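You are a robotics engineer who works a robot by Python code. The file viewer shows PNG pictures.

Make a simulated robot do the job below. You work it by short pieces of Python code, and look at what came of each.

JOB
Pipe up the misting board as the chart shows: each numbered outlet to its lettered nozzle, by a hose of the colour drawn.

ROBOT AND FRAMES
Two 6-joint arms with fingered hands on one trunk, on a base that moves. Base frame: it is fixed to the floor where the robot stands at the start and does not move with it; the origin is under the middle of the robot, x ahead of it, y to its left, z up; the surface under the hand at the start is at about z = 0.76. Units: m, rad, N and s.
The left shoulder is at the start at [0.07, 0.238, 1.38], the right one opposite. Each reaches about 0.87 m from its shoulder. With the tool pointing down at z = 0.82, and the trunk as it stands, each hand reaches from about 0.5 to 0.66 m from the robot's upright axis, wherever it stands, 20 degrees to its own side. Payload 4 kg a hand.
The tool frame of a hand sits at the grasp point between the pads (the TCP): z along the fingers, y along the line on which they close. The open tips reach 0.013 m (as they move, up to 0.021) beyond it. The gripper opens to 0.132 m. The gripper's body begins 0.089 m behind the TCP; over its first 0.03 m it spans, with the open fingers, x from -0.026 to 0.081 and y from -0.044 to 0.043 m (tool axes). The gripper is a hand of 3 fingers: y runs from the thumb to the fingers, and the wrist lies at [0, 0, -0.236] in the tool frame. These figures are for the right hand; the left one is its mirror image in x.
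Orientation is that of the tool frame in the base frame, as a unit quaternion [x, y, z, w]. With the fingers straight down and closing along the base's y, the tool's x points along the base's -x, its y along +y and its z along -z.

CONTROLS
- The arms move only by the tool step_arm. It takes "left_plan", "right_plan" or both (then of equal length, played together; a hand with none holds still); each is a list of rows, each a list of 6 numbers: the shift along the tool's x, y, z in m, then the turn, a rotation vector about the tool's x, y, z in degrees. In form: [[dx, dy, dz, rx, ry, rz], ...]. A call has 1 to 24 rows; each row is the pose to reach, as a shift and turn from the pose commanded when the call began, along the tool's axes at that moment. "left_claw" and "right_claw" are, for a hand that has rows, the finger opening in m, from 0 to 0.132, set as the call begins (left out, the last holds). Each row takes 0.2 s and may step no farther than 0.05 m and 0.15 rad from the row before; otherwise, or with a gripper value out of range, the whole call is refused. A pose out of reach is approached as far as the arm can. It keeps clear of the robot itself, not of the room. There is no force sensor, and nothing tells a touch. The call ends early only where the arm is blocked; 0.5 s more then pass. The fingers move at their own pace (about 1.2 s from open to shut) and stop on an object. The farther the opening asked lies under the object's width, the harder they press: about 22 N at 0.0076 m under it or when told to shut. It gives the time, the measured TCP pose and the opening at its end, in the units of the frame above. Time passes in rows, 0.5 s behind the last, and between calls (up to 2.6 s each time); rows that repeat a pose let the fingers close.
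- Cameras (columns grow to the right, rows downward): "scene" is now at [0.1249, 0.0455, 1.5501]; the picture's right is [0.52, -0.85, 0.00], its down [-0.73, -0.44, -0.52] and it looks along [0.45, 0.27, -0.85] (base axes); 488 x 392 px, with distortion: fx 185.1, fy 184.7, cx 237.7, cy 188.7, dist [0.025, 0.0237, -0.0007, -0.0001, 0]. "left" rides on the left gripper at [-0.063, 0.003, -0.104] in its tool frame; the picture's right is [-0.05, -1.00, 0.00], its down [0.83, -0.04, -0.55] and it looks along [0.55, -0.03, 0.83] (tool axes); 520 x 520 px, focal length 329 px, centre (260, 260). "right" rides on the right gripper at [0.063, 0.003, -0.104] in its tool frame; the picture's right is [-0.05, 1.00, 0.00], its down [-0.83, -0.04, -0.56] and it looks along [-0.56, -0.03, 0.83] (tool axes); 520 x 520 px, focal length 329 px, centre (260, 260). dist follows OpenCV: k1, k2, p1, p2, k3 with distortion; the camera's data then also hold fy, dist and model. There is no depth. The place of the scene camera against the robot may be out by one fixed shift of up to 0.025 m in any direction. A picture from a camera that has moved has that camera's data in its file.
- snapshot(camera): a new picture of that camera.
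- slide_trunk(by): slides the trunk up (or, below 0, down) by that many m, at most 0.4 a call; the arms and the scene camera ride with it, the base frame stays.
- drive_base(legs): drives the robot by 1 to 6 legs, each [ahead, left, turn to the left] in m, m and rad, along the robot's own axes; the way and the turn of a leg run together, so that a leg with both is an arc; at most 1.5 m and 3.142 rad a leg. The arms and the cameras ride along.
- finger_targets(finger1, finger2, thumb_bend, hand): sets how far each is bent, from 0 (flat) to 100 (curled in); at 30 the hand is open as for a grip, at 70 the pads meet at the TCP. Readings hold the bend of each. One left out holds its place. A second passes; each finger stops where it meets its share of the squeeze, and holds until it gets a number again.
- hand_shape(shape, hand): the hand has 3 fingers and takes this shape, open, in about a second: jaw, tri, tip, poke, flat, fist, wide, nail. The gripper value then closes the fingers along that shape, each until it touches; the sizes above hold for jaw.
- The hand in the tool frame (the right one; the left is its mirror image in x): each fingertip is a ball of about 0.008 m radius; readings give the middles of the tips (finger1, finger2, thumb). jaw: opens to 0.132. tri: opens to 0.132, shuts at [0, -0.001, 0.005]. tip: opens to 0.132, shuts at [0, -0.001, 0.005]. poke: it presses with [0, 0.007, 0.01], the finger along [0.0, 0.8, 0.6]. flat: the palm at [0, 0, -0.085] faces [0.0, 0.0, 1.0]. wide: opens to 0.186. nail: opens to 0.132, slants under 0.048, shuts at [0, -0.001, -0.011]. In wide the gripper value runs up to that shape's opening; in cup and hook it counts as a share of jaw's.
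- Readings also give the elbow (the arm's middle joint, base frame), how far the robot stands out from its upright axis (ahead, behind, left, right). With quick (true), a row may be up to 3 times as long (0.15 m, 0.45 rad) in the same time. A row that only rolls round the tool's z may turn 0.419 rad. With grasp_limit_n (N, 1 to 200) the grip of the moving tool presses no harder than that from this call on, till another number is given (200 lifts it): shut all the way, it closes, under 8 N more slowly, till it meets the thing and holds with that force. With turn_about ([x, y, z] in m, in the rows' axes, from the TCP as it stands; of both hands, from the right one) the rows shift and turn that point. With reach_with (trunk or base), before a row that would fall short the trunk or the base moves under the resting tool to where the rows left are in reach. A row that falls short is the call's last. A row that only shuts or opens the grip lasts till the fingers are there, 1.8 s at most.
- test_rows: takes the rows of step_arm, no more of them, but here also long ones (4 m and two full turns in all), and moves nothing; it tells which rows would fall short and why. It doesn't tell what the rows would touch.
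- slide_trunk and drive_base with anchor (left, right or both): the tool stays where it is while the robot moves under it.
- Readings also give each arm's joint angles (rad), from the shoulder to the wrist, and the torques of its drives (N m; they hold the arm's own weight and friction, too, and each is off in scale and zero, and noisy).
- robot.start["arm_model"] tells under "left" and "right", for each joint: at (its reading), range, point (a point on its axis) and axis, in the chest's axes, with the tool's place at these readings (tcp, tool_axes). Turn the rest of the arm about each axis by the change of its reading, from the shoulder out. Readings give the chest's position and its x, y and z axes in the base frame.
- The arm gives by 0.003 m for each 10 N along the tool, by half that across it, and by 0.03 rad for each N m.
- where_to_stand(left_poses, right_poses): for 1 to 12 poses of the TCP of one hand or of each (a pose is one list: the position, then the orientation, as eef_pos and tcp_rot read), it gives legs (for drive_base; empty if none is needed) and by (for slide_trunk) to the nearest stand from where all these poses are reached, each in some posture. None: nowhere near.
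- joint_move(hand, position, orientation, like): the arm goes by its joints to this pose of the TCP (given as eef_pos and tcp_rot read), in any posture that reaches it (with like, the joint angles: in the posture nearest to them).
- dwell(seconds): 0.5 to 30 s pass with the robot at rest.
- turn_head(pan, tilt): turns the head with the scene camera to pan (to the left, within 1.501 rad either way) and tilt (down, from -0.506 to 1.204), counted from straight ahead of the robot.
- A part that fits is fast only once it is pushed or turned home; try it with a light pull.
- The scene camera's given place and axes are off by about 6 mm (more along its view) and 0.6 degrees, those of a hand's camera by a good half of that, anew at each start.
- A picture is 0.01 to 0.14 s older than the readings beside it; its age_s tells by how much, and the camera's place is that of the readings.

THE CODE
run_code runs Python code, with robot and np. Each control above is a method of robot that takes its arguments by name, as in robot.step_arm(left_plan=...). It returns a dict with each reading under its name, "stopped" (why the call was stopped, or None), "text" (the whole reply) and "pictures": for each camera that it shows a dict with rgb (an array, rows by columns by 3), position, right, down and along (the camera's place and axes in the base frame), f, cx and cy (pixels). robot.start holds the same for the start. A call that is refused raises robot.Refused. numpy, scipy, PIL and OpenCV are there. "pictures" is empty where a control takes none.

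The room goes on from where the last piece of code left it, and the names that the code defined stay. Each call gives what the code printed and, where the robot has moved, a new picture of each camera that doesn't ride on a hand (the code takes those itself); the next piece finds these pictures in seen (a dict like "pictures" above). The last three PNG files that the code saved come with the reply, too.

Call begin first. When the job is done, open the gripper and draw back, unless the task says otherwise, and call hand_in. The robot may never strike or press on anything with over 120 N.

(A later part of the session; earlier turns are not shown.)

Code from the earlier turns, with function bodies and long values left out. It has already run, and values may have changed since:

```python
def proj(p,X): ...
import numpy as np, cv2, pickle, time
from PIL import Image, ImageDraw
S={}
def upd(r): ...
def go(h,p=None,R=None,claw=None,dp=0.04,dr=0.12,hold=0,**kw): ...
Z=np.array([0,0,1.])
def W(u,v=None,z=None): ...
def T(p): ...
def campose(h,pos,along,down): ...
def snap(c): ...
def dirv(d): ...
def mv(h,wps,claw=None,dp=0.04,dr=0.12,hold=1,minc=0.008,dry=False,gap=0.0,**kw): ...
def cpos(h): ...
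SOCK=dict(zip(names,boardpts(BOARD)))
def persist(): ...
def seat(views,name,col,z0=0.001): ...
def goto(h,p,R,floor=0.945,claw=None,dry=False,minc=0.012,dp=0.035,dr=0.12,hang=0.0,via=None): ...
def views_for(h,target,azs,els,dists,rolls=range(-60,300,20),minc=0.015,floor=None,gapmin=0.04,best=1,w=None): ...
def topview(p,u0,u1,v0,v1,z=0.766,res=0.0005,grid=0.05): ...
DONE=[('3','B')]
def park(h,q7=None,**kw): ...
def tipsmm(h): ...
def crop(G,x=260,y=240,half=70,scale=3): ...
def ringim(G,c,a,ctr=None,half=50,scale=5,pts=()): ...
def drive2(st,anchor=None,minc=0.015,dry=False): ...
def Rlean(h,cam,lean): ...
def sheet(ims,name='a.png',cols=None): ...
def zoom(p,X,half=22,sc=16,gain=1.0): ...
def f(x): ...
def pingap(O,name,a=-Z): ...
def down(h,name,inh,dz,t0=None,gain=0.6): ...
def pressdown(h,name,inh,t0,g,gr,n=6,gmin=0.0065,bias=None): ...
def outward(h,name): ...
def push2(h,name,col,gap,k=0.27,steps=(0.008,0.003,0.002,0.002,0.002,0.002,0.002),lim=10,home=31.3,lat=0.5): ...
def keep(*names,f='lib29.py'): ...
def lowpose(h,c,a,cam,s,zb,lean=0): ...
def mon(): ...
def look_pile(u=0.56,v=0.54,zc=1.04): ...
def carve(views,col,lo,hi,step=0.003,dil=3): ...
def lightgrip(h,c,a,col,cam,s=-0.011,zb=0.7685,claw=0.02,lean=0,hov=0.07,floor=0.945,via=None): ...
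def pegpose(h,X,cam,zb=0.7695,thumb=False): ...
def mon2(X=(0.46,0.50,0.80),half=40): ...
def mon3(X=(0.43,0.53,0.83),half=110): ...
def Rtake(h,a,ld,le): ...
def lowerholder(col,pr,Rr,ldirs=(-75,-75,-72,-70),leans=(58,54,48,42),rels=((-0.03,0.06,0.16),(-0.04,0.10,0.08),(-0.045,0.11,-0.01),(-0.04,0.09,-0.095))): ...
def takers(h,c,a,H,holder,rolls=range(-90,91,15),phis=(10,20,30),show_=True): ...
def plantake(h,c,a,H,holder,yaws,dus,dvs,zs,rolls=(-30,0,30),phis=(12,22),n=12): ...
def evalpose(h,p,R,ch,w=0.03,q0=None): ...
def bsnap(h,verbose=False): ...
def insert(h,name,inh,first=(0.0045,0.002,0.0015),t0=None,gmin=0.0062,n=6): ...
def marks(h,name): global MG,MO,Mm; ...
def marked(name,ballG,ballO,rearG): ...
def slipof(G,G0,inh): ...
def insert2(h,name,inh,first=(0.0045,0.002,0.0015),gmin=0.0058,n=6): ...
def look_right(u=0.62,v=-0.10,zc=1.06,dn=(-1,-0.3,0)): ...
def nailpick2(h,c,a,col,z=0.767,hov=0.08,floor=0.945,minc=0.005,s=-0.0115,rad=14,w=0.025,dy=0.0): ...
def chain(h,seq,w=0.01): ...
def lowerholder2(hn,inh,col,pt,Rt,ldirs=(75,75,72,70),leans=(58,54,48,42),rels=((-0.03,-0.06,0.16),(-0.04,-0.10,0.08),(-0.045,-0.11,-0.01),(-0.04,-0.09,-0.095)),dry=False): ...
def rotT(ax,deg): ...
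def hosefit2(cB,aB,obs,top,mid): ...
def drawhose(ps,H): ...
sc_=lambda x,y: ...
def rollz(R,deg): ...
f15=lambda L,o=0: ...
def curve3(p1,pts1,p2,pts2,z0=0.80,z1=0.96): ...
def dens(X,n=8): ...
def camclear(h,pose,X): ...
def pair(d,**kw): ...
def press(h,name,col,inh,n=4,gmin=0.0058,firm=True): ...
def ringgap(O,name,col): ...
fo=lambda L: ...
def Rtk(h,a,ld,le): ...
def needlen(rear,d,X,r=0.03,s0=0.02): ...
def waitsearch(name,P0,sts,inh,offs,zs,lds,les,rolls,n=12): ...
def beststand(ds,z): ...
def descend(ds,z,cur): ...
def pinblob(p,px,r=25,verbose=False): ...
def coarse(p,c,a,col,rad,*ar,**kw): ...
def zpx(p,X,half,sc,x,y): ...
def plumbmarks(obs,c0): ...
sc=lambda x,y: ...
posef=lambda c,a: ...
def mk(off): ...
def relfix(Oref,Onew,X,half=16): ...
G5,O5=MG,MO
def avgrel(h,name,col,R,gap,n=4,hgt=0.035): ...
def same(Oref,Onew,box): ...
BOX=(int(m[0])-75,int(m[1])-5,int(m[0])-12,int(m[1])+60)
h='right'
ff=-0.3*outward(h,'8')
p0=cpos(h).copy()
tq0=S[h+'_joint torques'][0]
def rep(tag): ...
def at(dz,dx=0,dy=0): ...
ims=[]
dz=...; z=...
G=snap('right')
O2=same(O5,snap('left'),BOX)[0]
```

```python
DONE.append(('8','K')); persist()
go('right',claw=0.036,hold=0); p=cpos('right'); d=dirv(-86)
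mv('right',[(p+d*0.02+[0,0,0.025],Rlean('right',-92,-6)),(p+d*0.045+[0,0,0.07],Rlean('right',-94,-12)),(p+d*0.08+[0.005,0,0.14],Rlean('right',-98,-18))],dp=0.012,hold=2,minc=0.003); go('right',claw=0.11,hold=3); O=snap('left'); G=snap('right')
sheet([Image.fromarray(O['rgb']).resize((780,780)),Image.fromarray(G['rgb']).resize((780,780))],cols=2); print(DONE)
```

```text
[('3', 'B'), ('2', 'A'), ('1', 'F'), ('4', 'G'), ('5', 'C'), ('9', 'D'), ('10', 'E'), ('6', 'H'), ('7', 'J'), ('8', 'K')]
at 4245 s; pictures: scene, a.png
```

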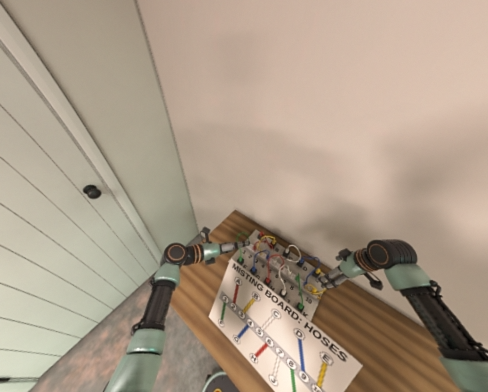

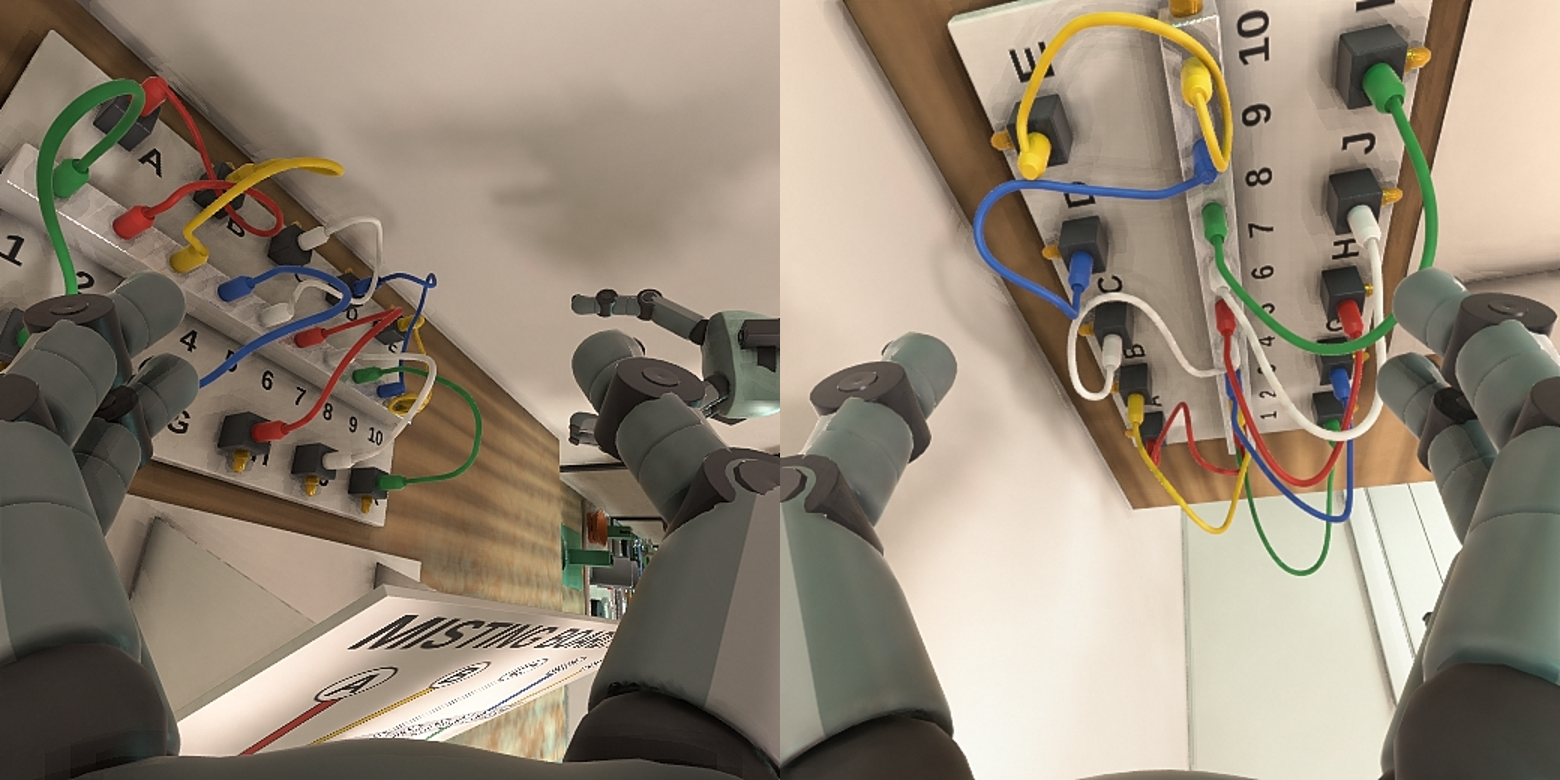

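```python
COL={'1':'green','F':'green','2':'red','A':'red','3':'yellow','B':'yellow','4':'blue','G':'blue','5':'white','C':'white','6':'red','H':'red','7':'white','J':'white','8':'green','K':'green','9':'blue','D':'blue','10':'yellow','E':'yellow'}
park('left'); park('right',q7=-1.8); drive2((0.09,0.05,1.485,10))
def plugsheet(p,names,sc=None,size=300):
    from PIL import ImageDraw
    ims=[]
    for nm in names:
        X=SOCK[nm]+[0,0,0.012]; m=proj(p,W(X))[0]; dist=np.linalg.norm(W(X)-p['position']); half=int(0.028*p['f']/dist)
        if not(half<m[0]<520-half and half<m[1]<520-half): continue
        im=ringim(p,SOCK[nm],-Z,ctr=X,half=half,scale=max(3,round(size/2/half))).resize((size,size),Image.LANCZOS); ImageDraw.Draw(im).text((5,5),nm,fill=(0,255,255)); ims.append(im)
    return ims
vs=views_for('right',np.array([0.71,0.16,0.82]),[-135,-120,-105,-70],[22,28,34],[0.26,0.30,0.34],floor=0.86,best=14,rolls=range(-180,180,20))
for v in vs: print({k:(round(float(v[k]),3)) for k in('az','el','d','roll','clear','gap')},v['p'])
```

```text
at [ 0.091  0.046  1.483 10.141]
{'az': -135.0, 'el': 22.0, 'd': 0.26, 'roll': -140.0, 'clear': 0.026, 'gap': 0.276} [0.6157 0.0707 0.8667]
{'az': -120.0, 'el': 22.0, 'd': 0.26, 'roll': -160.0, 'clear': 0.051, 'gap': 0.304} [0.6436 0.048  0.8658]
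{'az': -105.0, 'el': 22.0, 'd': 0.26, 'roll': 100.0, 'clear': 0.017, 'gap': 0.349} [0.6831 0.0347 0.8712]
{'az': -135.0, 'el': 28.0, 'd': 0.26, 'roll': -140.0, 'clear': 0.033, 'gap': 0.266} [0.6196 0.0747 0.88  ]
{'az': -120.0, 'el': 28.0, 'd': 0.26, 'roll': -160.0, 'clear': 0.058, 'gap': 0.29} [0.6463 0.0528 0.8792]
{'az': -105.0, 'el': 28.0, 'd': 0.26, 'roll': 80.0, 'clear': 0.016, 'gap': 0.324} [0.6847 0.0416 0.8863]
{'az': -135.0, 'el': 34.0, 'd': 0.26, 'roll': -140.0, 'clear': 0.039, 'gap': 0.254} [0.6245 0.0796 0.8926]
{'az': -120.0, 'el': 34.0, 'd': 0.26, 'roll': -160.0, 'clear': 0.072, 'gap': 0.277} [0.6498 0.0588 0.8919]
{'az': -105.0, 'el': 34.0, 'd': 0.26, 'roll': -180.0, 'clear': 0.083, 'gap': 0.314} [0.6802 0.046  0.8918]
{'az': -135.0, 'el': 22.0, 'd': 0.3, 'roll': -140.0, 'clear': 0.018, 'gap': 0.281} [0.5894 0.0445 0.8816]
{'az': -120.0, 'el': 22.0, 'd': 0.3, 'roll': -140.0, 'clear': 0.056, 'gap': 0.313} [0.6234 0.0172 0.8816]
{'az': -105.0, 'el': 22.0, 'd': 0.3, 'roll': 80.0, 'clear': 0.06, 'gap': 0.355} [ 0.6735 -0.0002  0.8883]
{'az': -120.0, 'el': 28.0, 'd': 0.3, 'roll': -160.0, 'clear': 0.052, 'gap': 0.302} [0.6287 0.0222 0.898 ]
{'az': -105.0, 'el': 28.0, 'd': 0.3, 'roll': -160.0, 'clear': 0.085, 'gap': 0.338} [0.6671 0.0059 0.898 ]
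at 4254 s; pictures: scene
```

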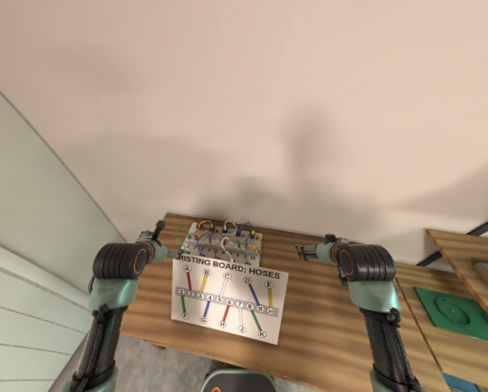

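```python
VR=[]
for k in (10,13):
    v=vs[k]; goto('right',v['p']+[-0.01,-0.05,0.03],v['R'],claw=0.09,floor=0.9); mv('right',[(v['p']+[0,-0.005,0],v['R'])],dp=0.015,hold=3); VR.append(snap('right'))
sheet([Image.fromarray(p['rgb']).resize((780,780)) for p in VR],'b.png')
names=['K','J','H','10','9','8','7','6','E','D','C','5']
sheet(plugsheet(VR[0],names,size=260)+plugsheet(VR[1],names,size=260),cols=6)
```

```text
at 4262 s; pictures: scene, b.png, a.png
```

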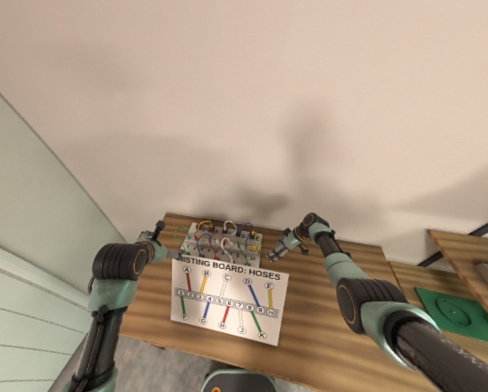

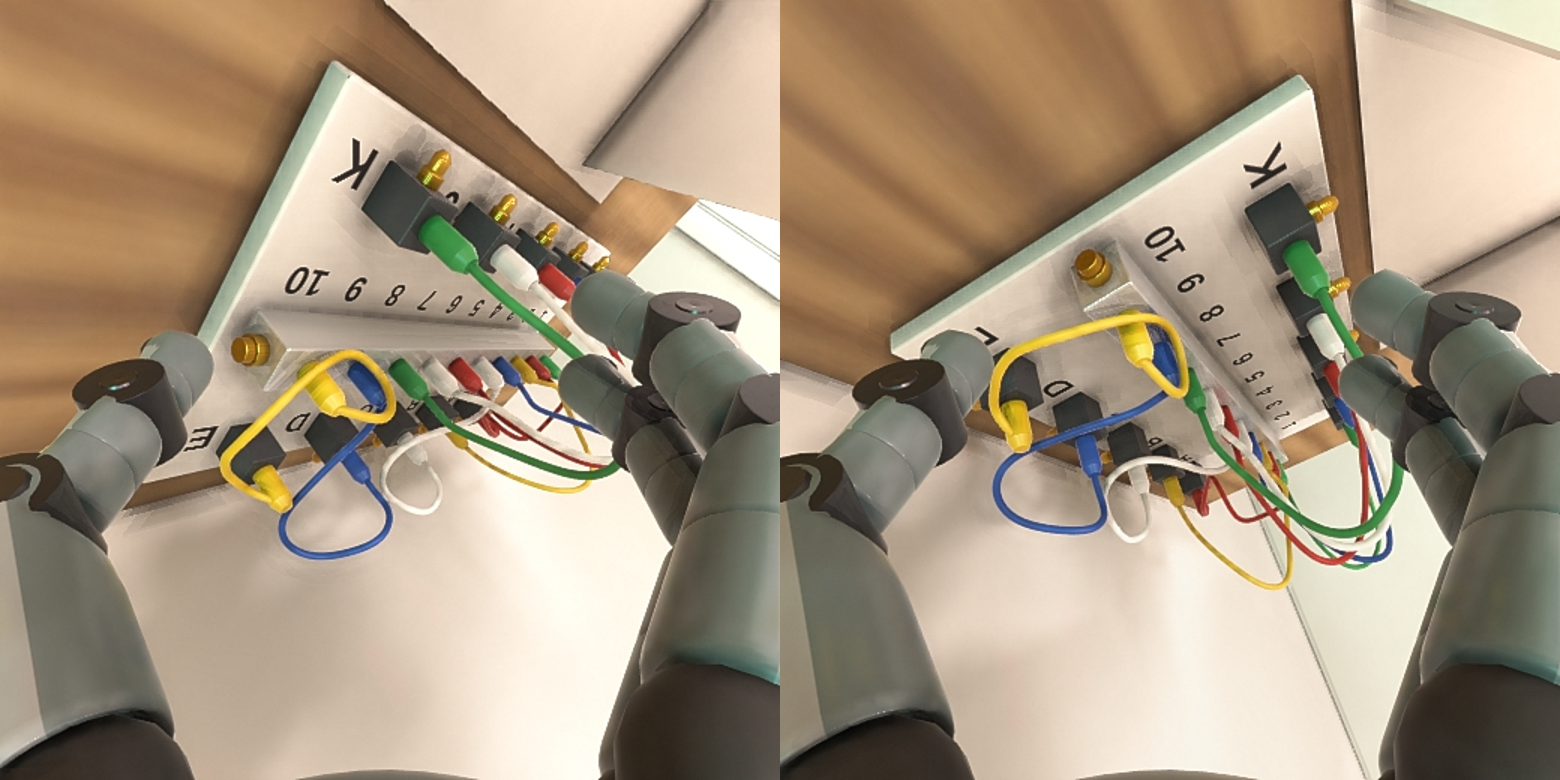

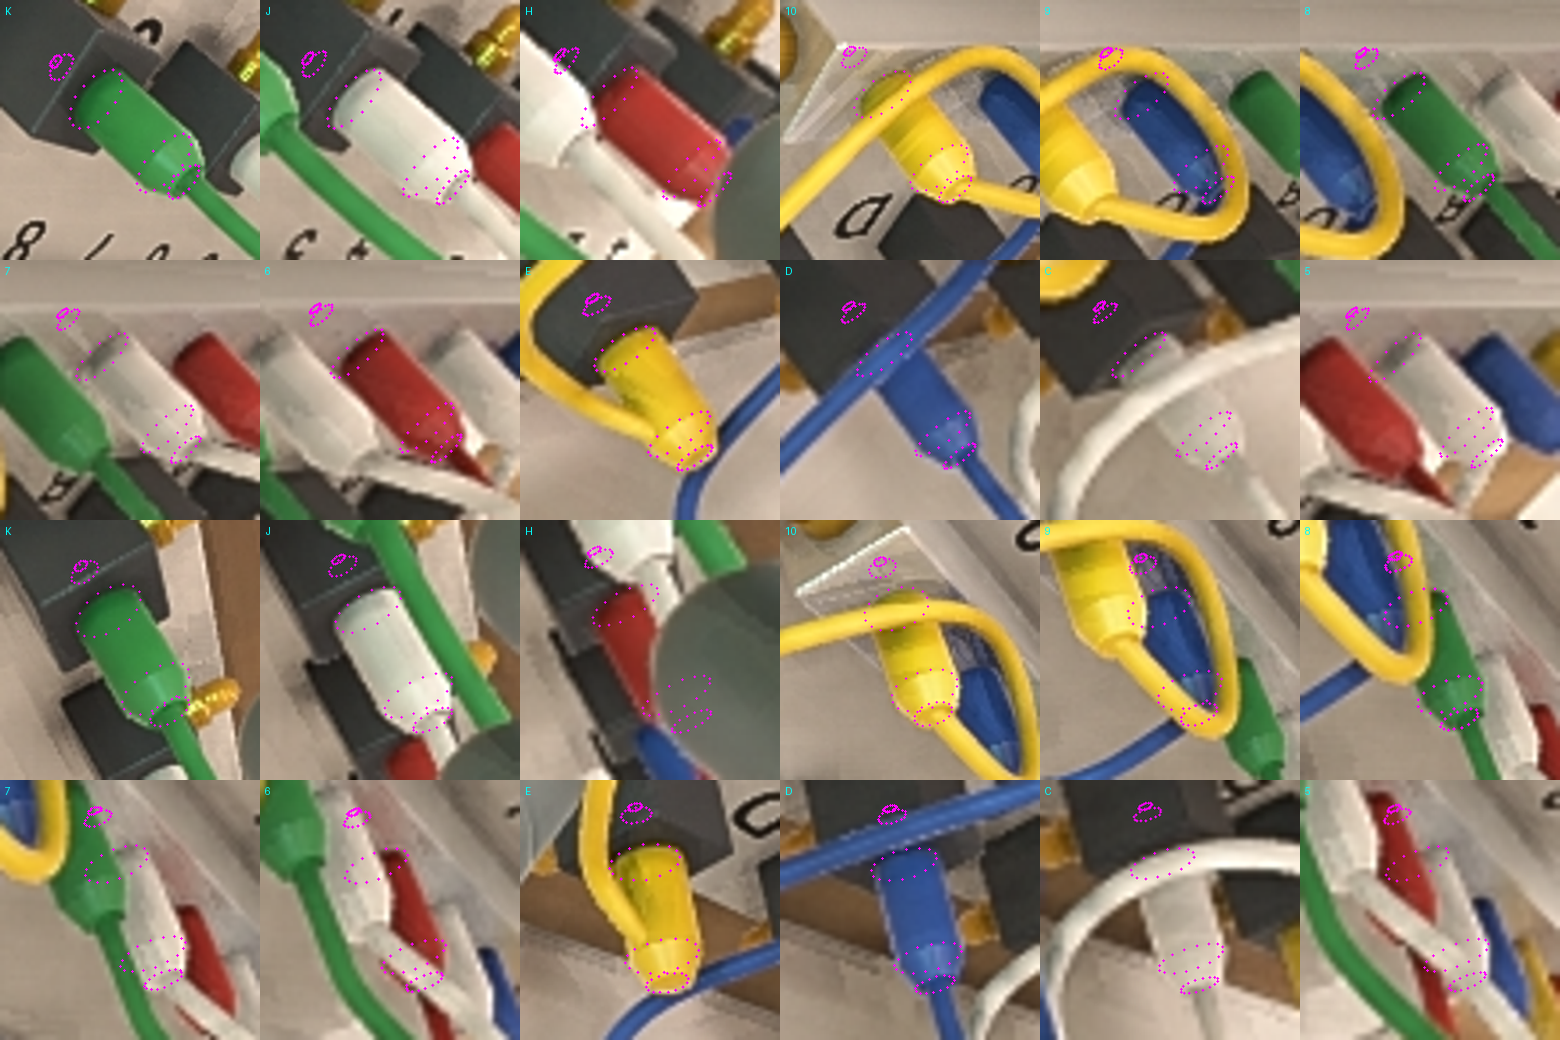

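```python
mv('right',[(cpos('right')+[0,-0.05,0.03],None),(cpos('right')+[0,-0.06,0.12],None)],dp=0.025,hold=0); park('right',q7=-1.8); drive2((0.09,0.26,1.485,0))
vs=views_for('left',np.array([0.71,0.37,0.82]),[100,110,120,132],[22,28],[0.33,0.37],floor=0.87,best=14,rolls=range(-180,180,20))
for v in vs: print({k:(round(float(v[k]),3)) for k in('az','el','d','roll','clear','gap')},v['p'])
```

```text
at [ 0.092  0.259  1.483 -0.057]
{'az': 100.0, 'el': 22.0, 'd': 0.33, 'roll': -120.0, 'clear': 0.149, 'gap': 0.355} [0.6813 0.5594 0.8914]
{'az': 110.0, 'el': 22.0, 'd': 0.33, 'roll': -120.0, 'clear': 0.149, 'gap': 0.355} [0.6488 0.5515 0.8914]
{'az': 120.0, 'el': 22.0, 'd': 0.33, 'roll': -120.0, 'clear': 0.149, 'gap': 0.355} [0.6182 0.5382 0.8914]
{'az': 132.0, 'el': 22.0, 'd': 0.33, 'roll': -120.0, 'clear': 0.114, 'gap': 0.355} [0.5853 0.5154 0.8914]
{'az': 100.0, 'el': 28.0, 'd': 0.33, 'roll': -120.0, 'clear': 0.155, 'gap': 0.355} [0.6827 0.551  0.911 ]
{'az': 110.0, 'el': 28.0, 'd': 0.33, 'roll': -100.0, 'clear': 0.159, 'gap': 0.355} [0.6536 0.5433 0.9127]
{'az': 120.0, 'el': 28.0, 'd': 0.33, 'roll': -100.0, 'clear': 0.144, 'gap': 0.355} [0.6243 0.5308 0.9127]
{'az': 132.0, 'el': 28.0, 'd': 0.33, 'roll': -100.0, 'clear': 0.101, 'gap': 0.355} [0.5928 0.5095 0.9127]
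{'az': 100.0, 'el': 22.0, 'd': 0.37, 'roll': -120.0, 'clear': 0.163, 'gap': 0.355} [0.6748 0.5959 0.9064]
{'az': 110.0, 'el': 22.0, 'd': 0.37, 'roll': -120.0, 'clear': 0.164, 'gap': 0.355} [0.6361 0.5864 0.9064]
{'az': 120.0, 'el': 22.0, 'd': 0.37, 'roll': -100.0, 'clear': 0.146, 'gap': 0.355} [0.6014 0.5705 0.9081]
{'az': 132.0, 'el': 22.0, 'd': 0.37, 'roll': -120.0, 'clear': 0.142, 'gap': 0.355} [0.5604 0.543  0.9064]
{'az': 100.0, 'el': 28.0, 'd': 0.37, 'roll': -100.0, 'clear': 0.176, 'gap': 0.355} [0.6784 0.5852 0.9315]
{'az': 110.0, 'el': 28.0, 'd': 0.37, 'roll': -100.0, 'clear': 0.178, 'gap': 0.355} [0.6415 0.5764 0.9315]
at 4270 s; pictures: scene
```

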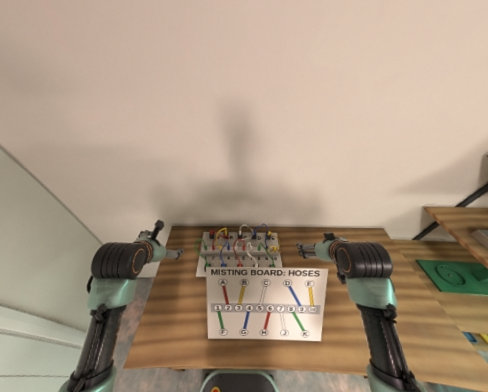

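```python
VL=[]
for k in (10,8):
    v=vs[k]; goto('left',v['p']+[0,0.02,0.04],v['R'],claw=0.11,floor=0.94); mv('left',[(v['p'],v['R'])],dp=0.015,hold=3); VL.append(snap('left'))
sheet([Image.fromarray(p['rgb']).resize((780,780)) for p in VL],'b.png')
names=['F','G','H','1','2','3','4','5','A','B','C','D']
sheet(plugsheet(VL[0],names,size=260)+plugsheet(VL[1],names,size=260),cols=6)
```

```text
at 4279 s; pictures: scene, b.png, a.png
```

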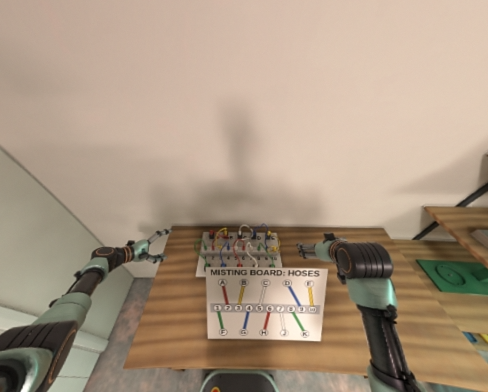

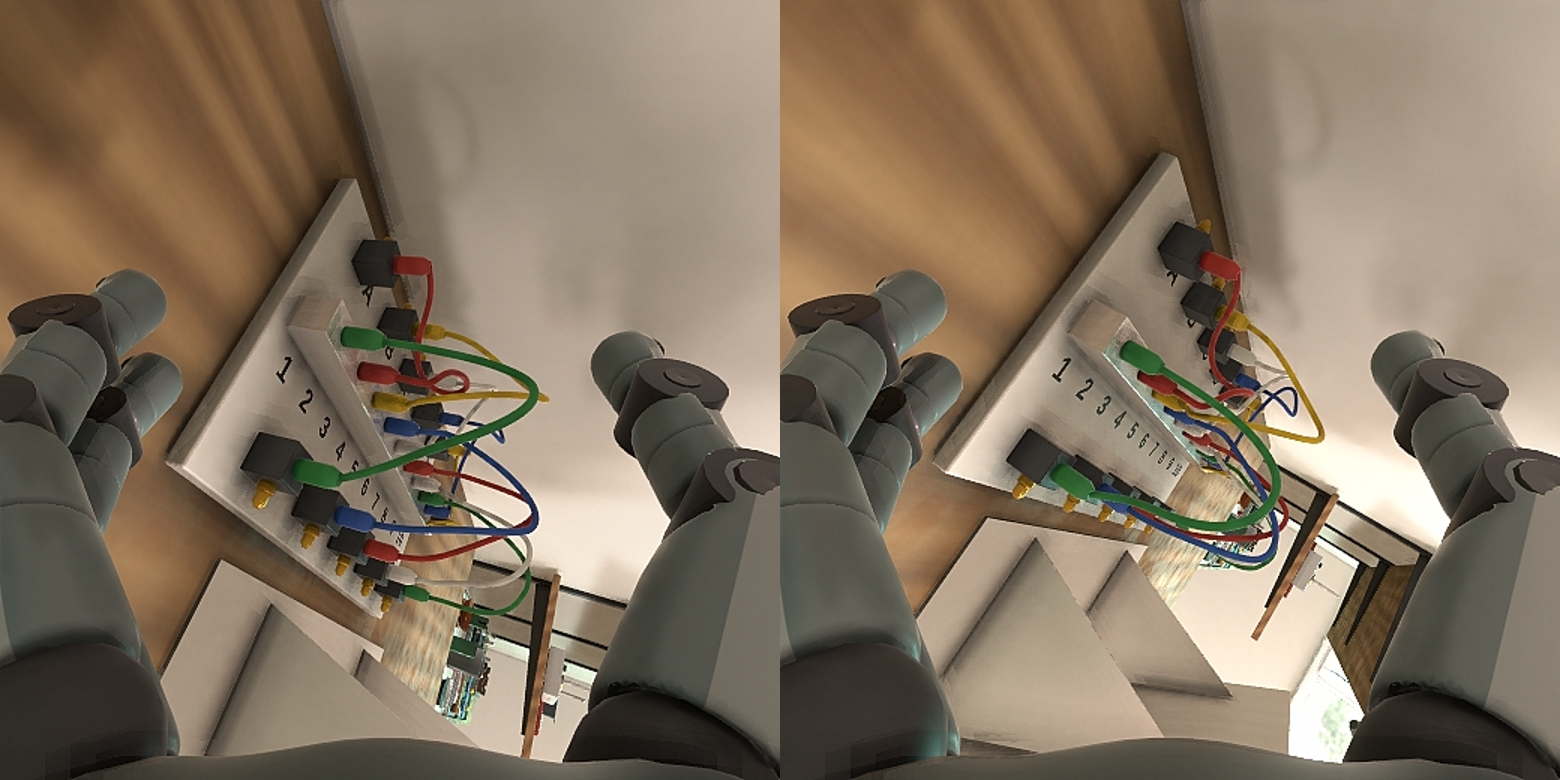

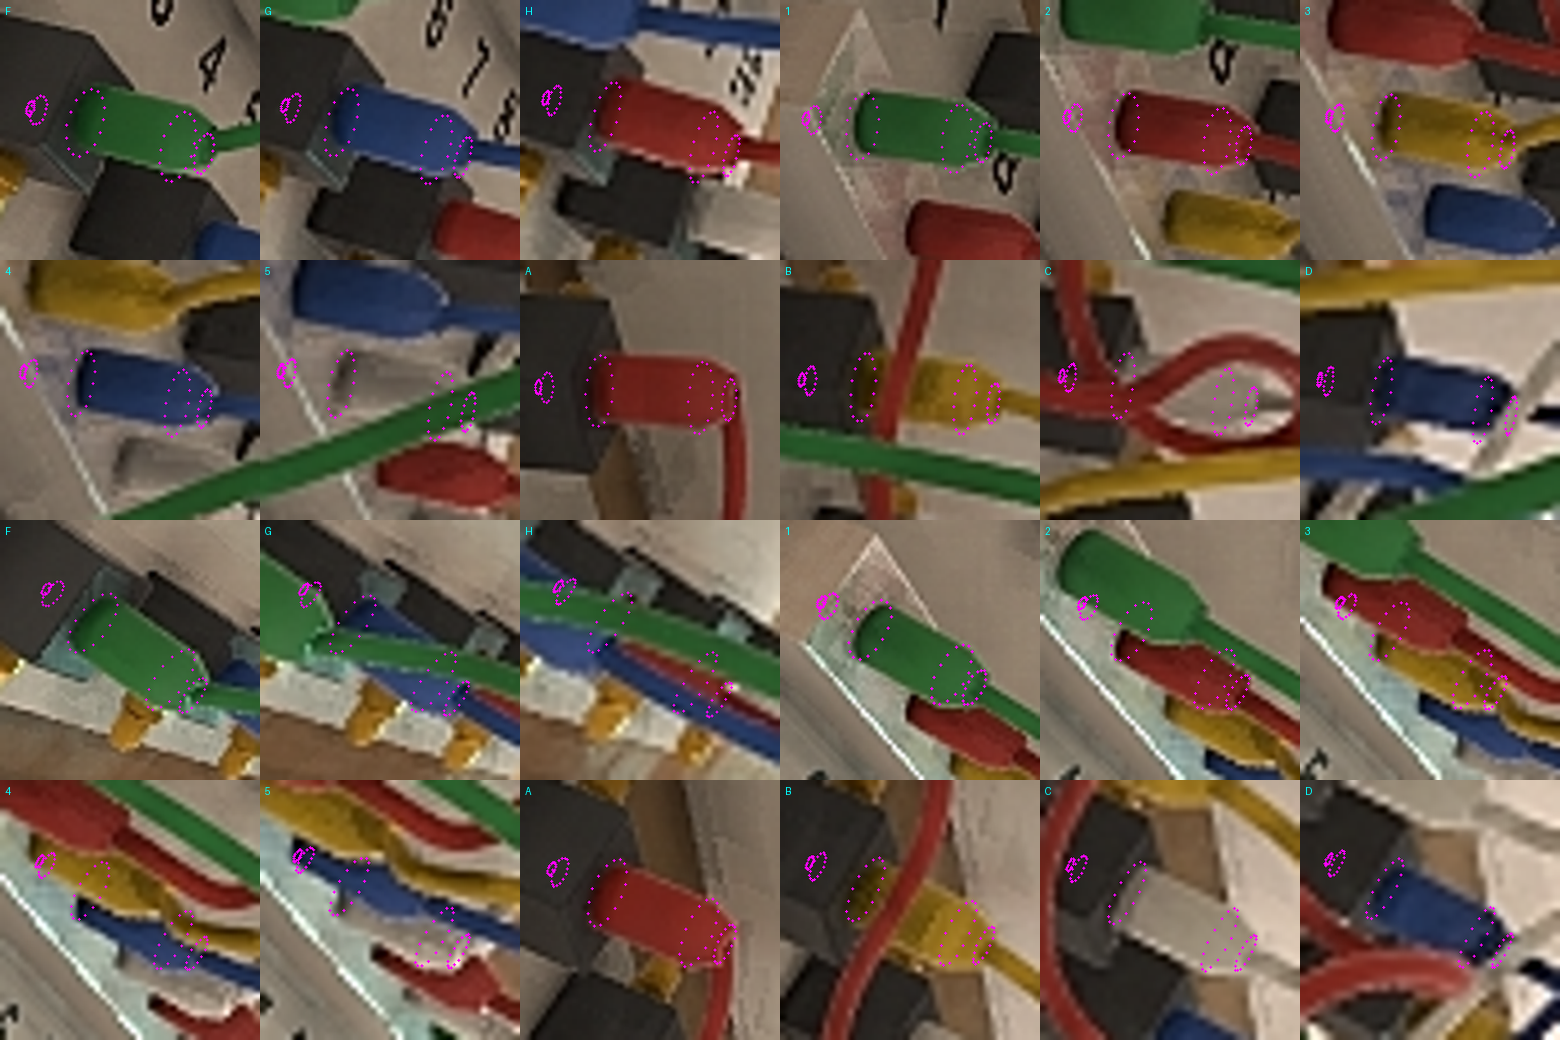

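```python
mv('left',[(cpos('left')+[-0.01,0.02,0.12],None)],dp=0.025,hold=0); park('left'); drive2((0.09,0.13,1.485,0))
p,R=campose('left',W(0.66,0.30,1.22),W(0.12,-0.10,-1),W(0,-1,0)); 
try: goto('left',T(p),R,claw=0.13,floor=1.05)
except Exception as e:
    print(e); vs=views_for('left',np.array([0.71,0.26,0.80]),[100,140,180],[70,80],[0.40,0.44],floor=1.03,best=4,rolls=range(-180,180,20)); v=vs[0]; print(v['az'],v['el']); goto('left',v['p'],v['R'],claw=0.13,floor=1.03)
go('left',hold=3); G=snap('left'); P=snap('scene')
topview(G,0.56,0.87,0.02,0.52,z=0.80,res=0.00036).save('a.png'); zoom(P,np.array([0.45,0.175,0.89]),half=66,sc=8).save('b.png')
```

```text
at [ 0.088  0.138  1.482 -0.172]
no IK for goal []
no ik
100 70
at 4292 s; pictures: scene, a.png, b.png
```

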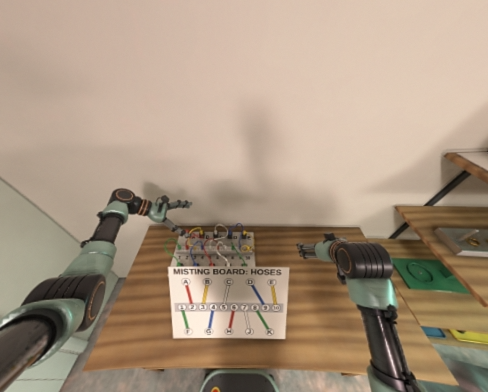

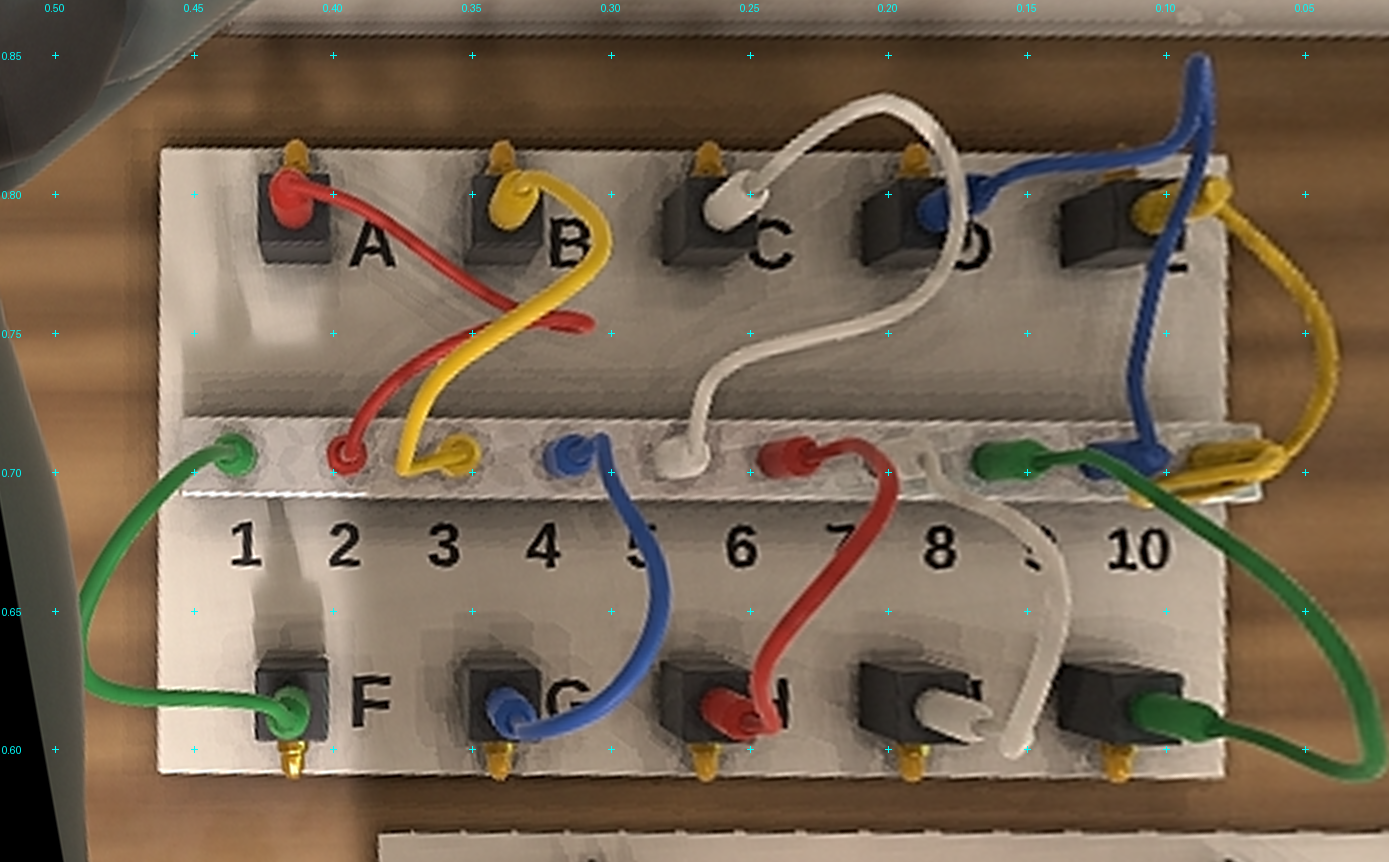

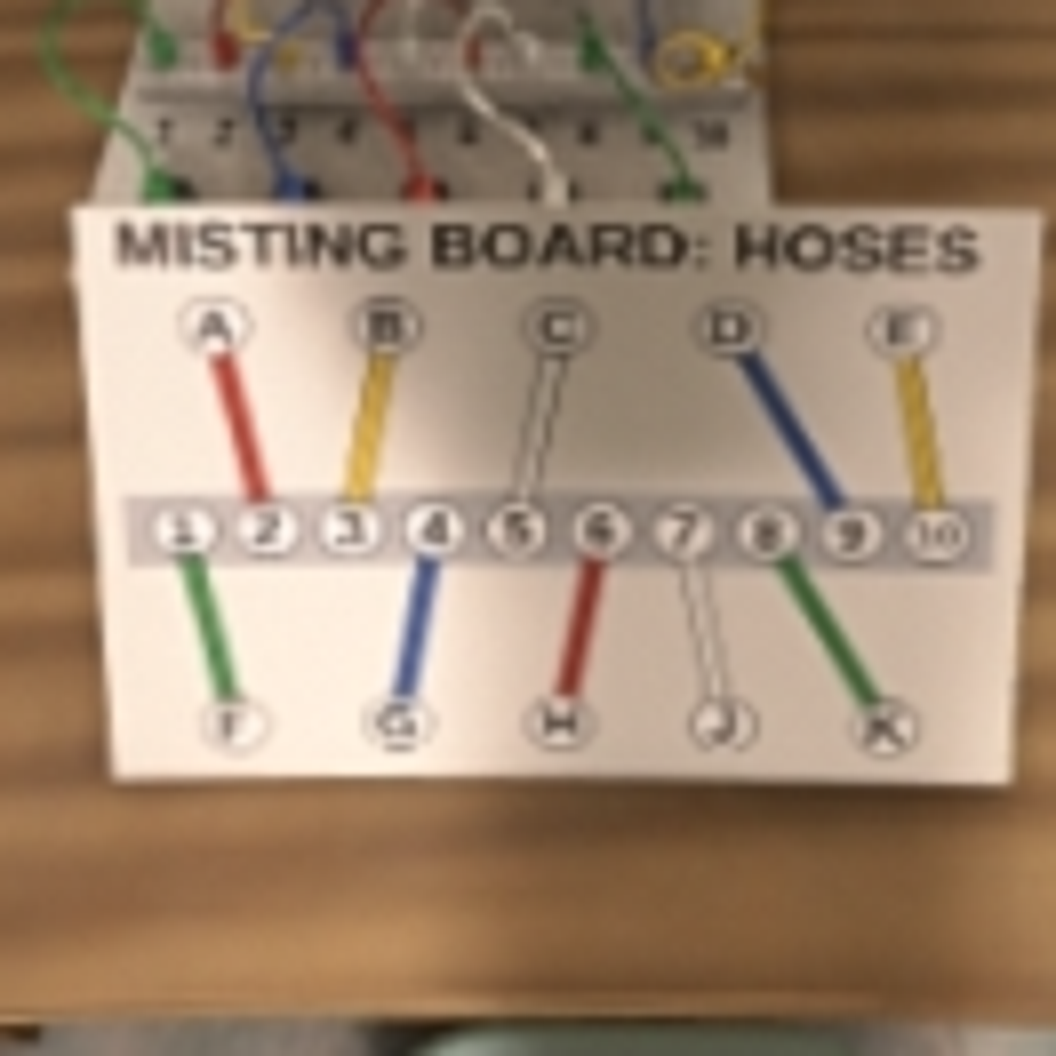

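```python
park('left'); drive2((-0.06,0.13,1.485,0)); go('left',claw=0.12,hold=1); go('right',claw=0.12,hold=1); upd(robot.dwell(seconds=3.0))
P=snap('scene'); print(cpos('left'),cpos('right'),S['left_width'],S['right_width']); zoom(P,np.array([0.62,0.22,0.85]),half=75,sc=7).save('a.png')
```

```text
at [-0.06   0.124  1.483 -0.115]
[0.4083 0.3743 1.1104] [ 0.4089 -0.1315  1.1078] 0.1188 0.1205
at 4303 s; pictures: scene, a.png
```

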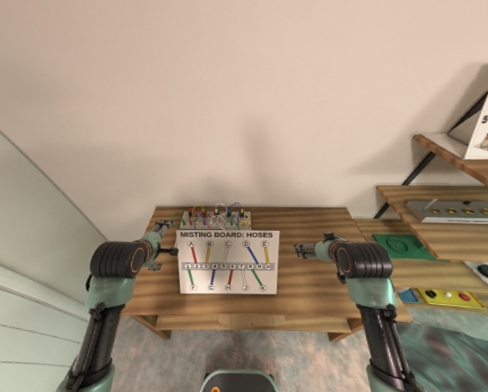

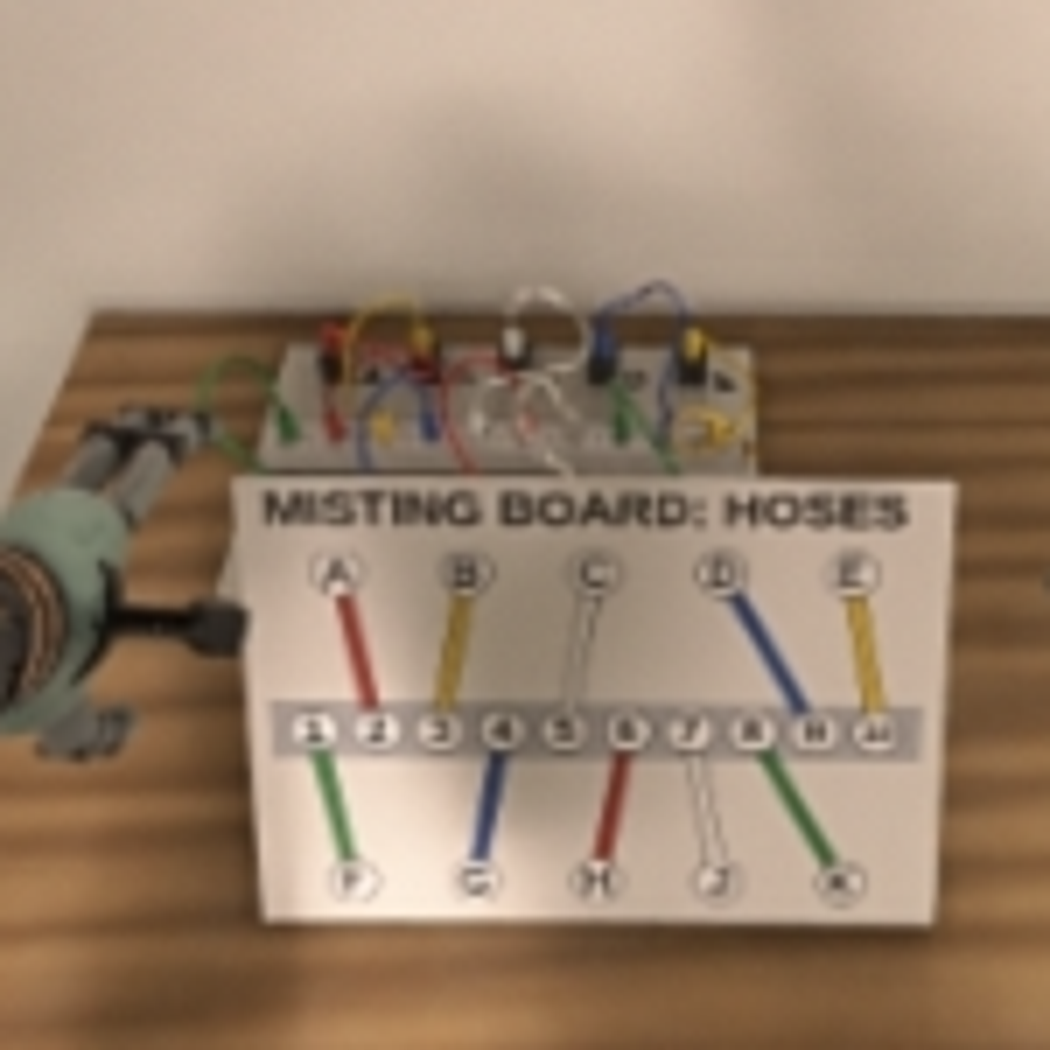

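Request:
hand_in()

```text
Handed in.
```

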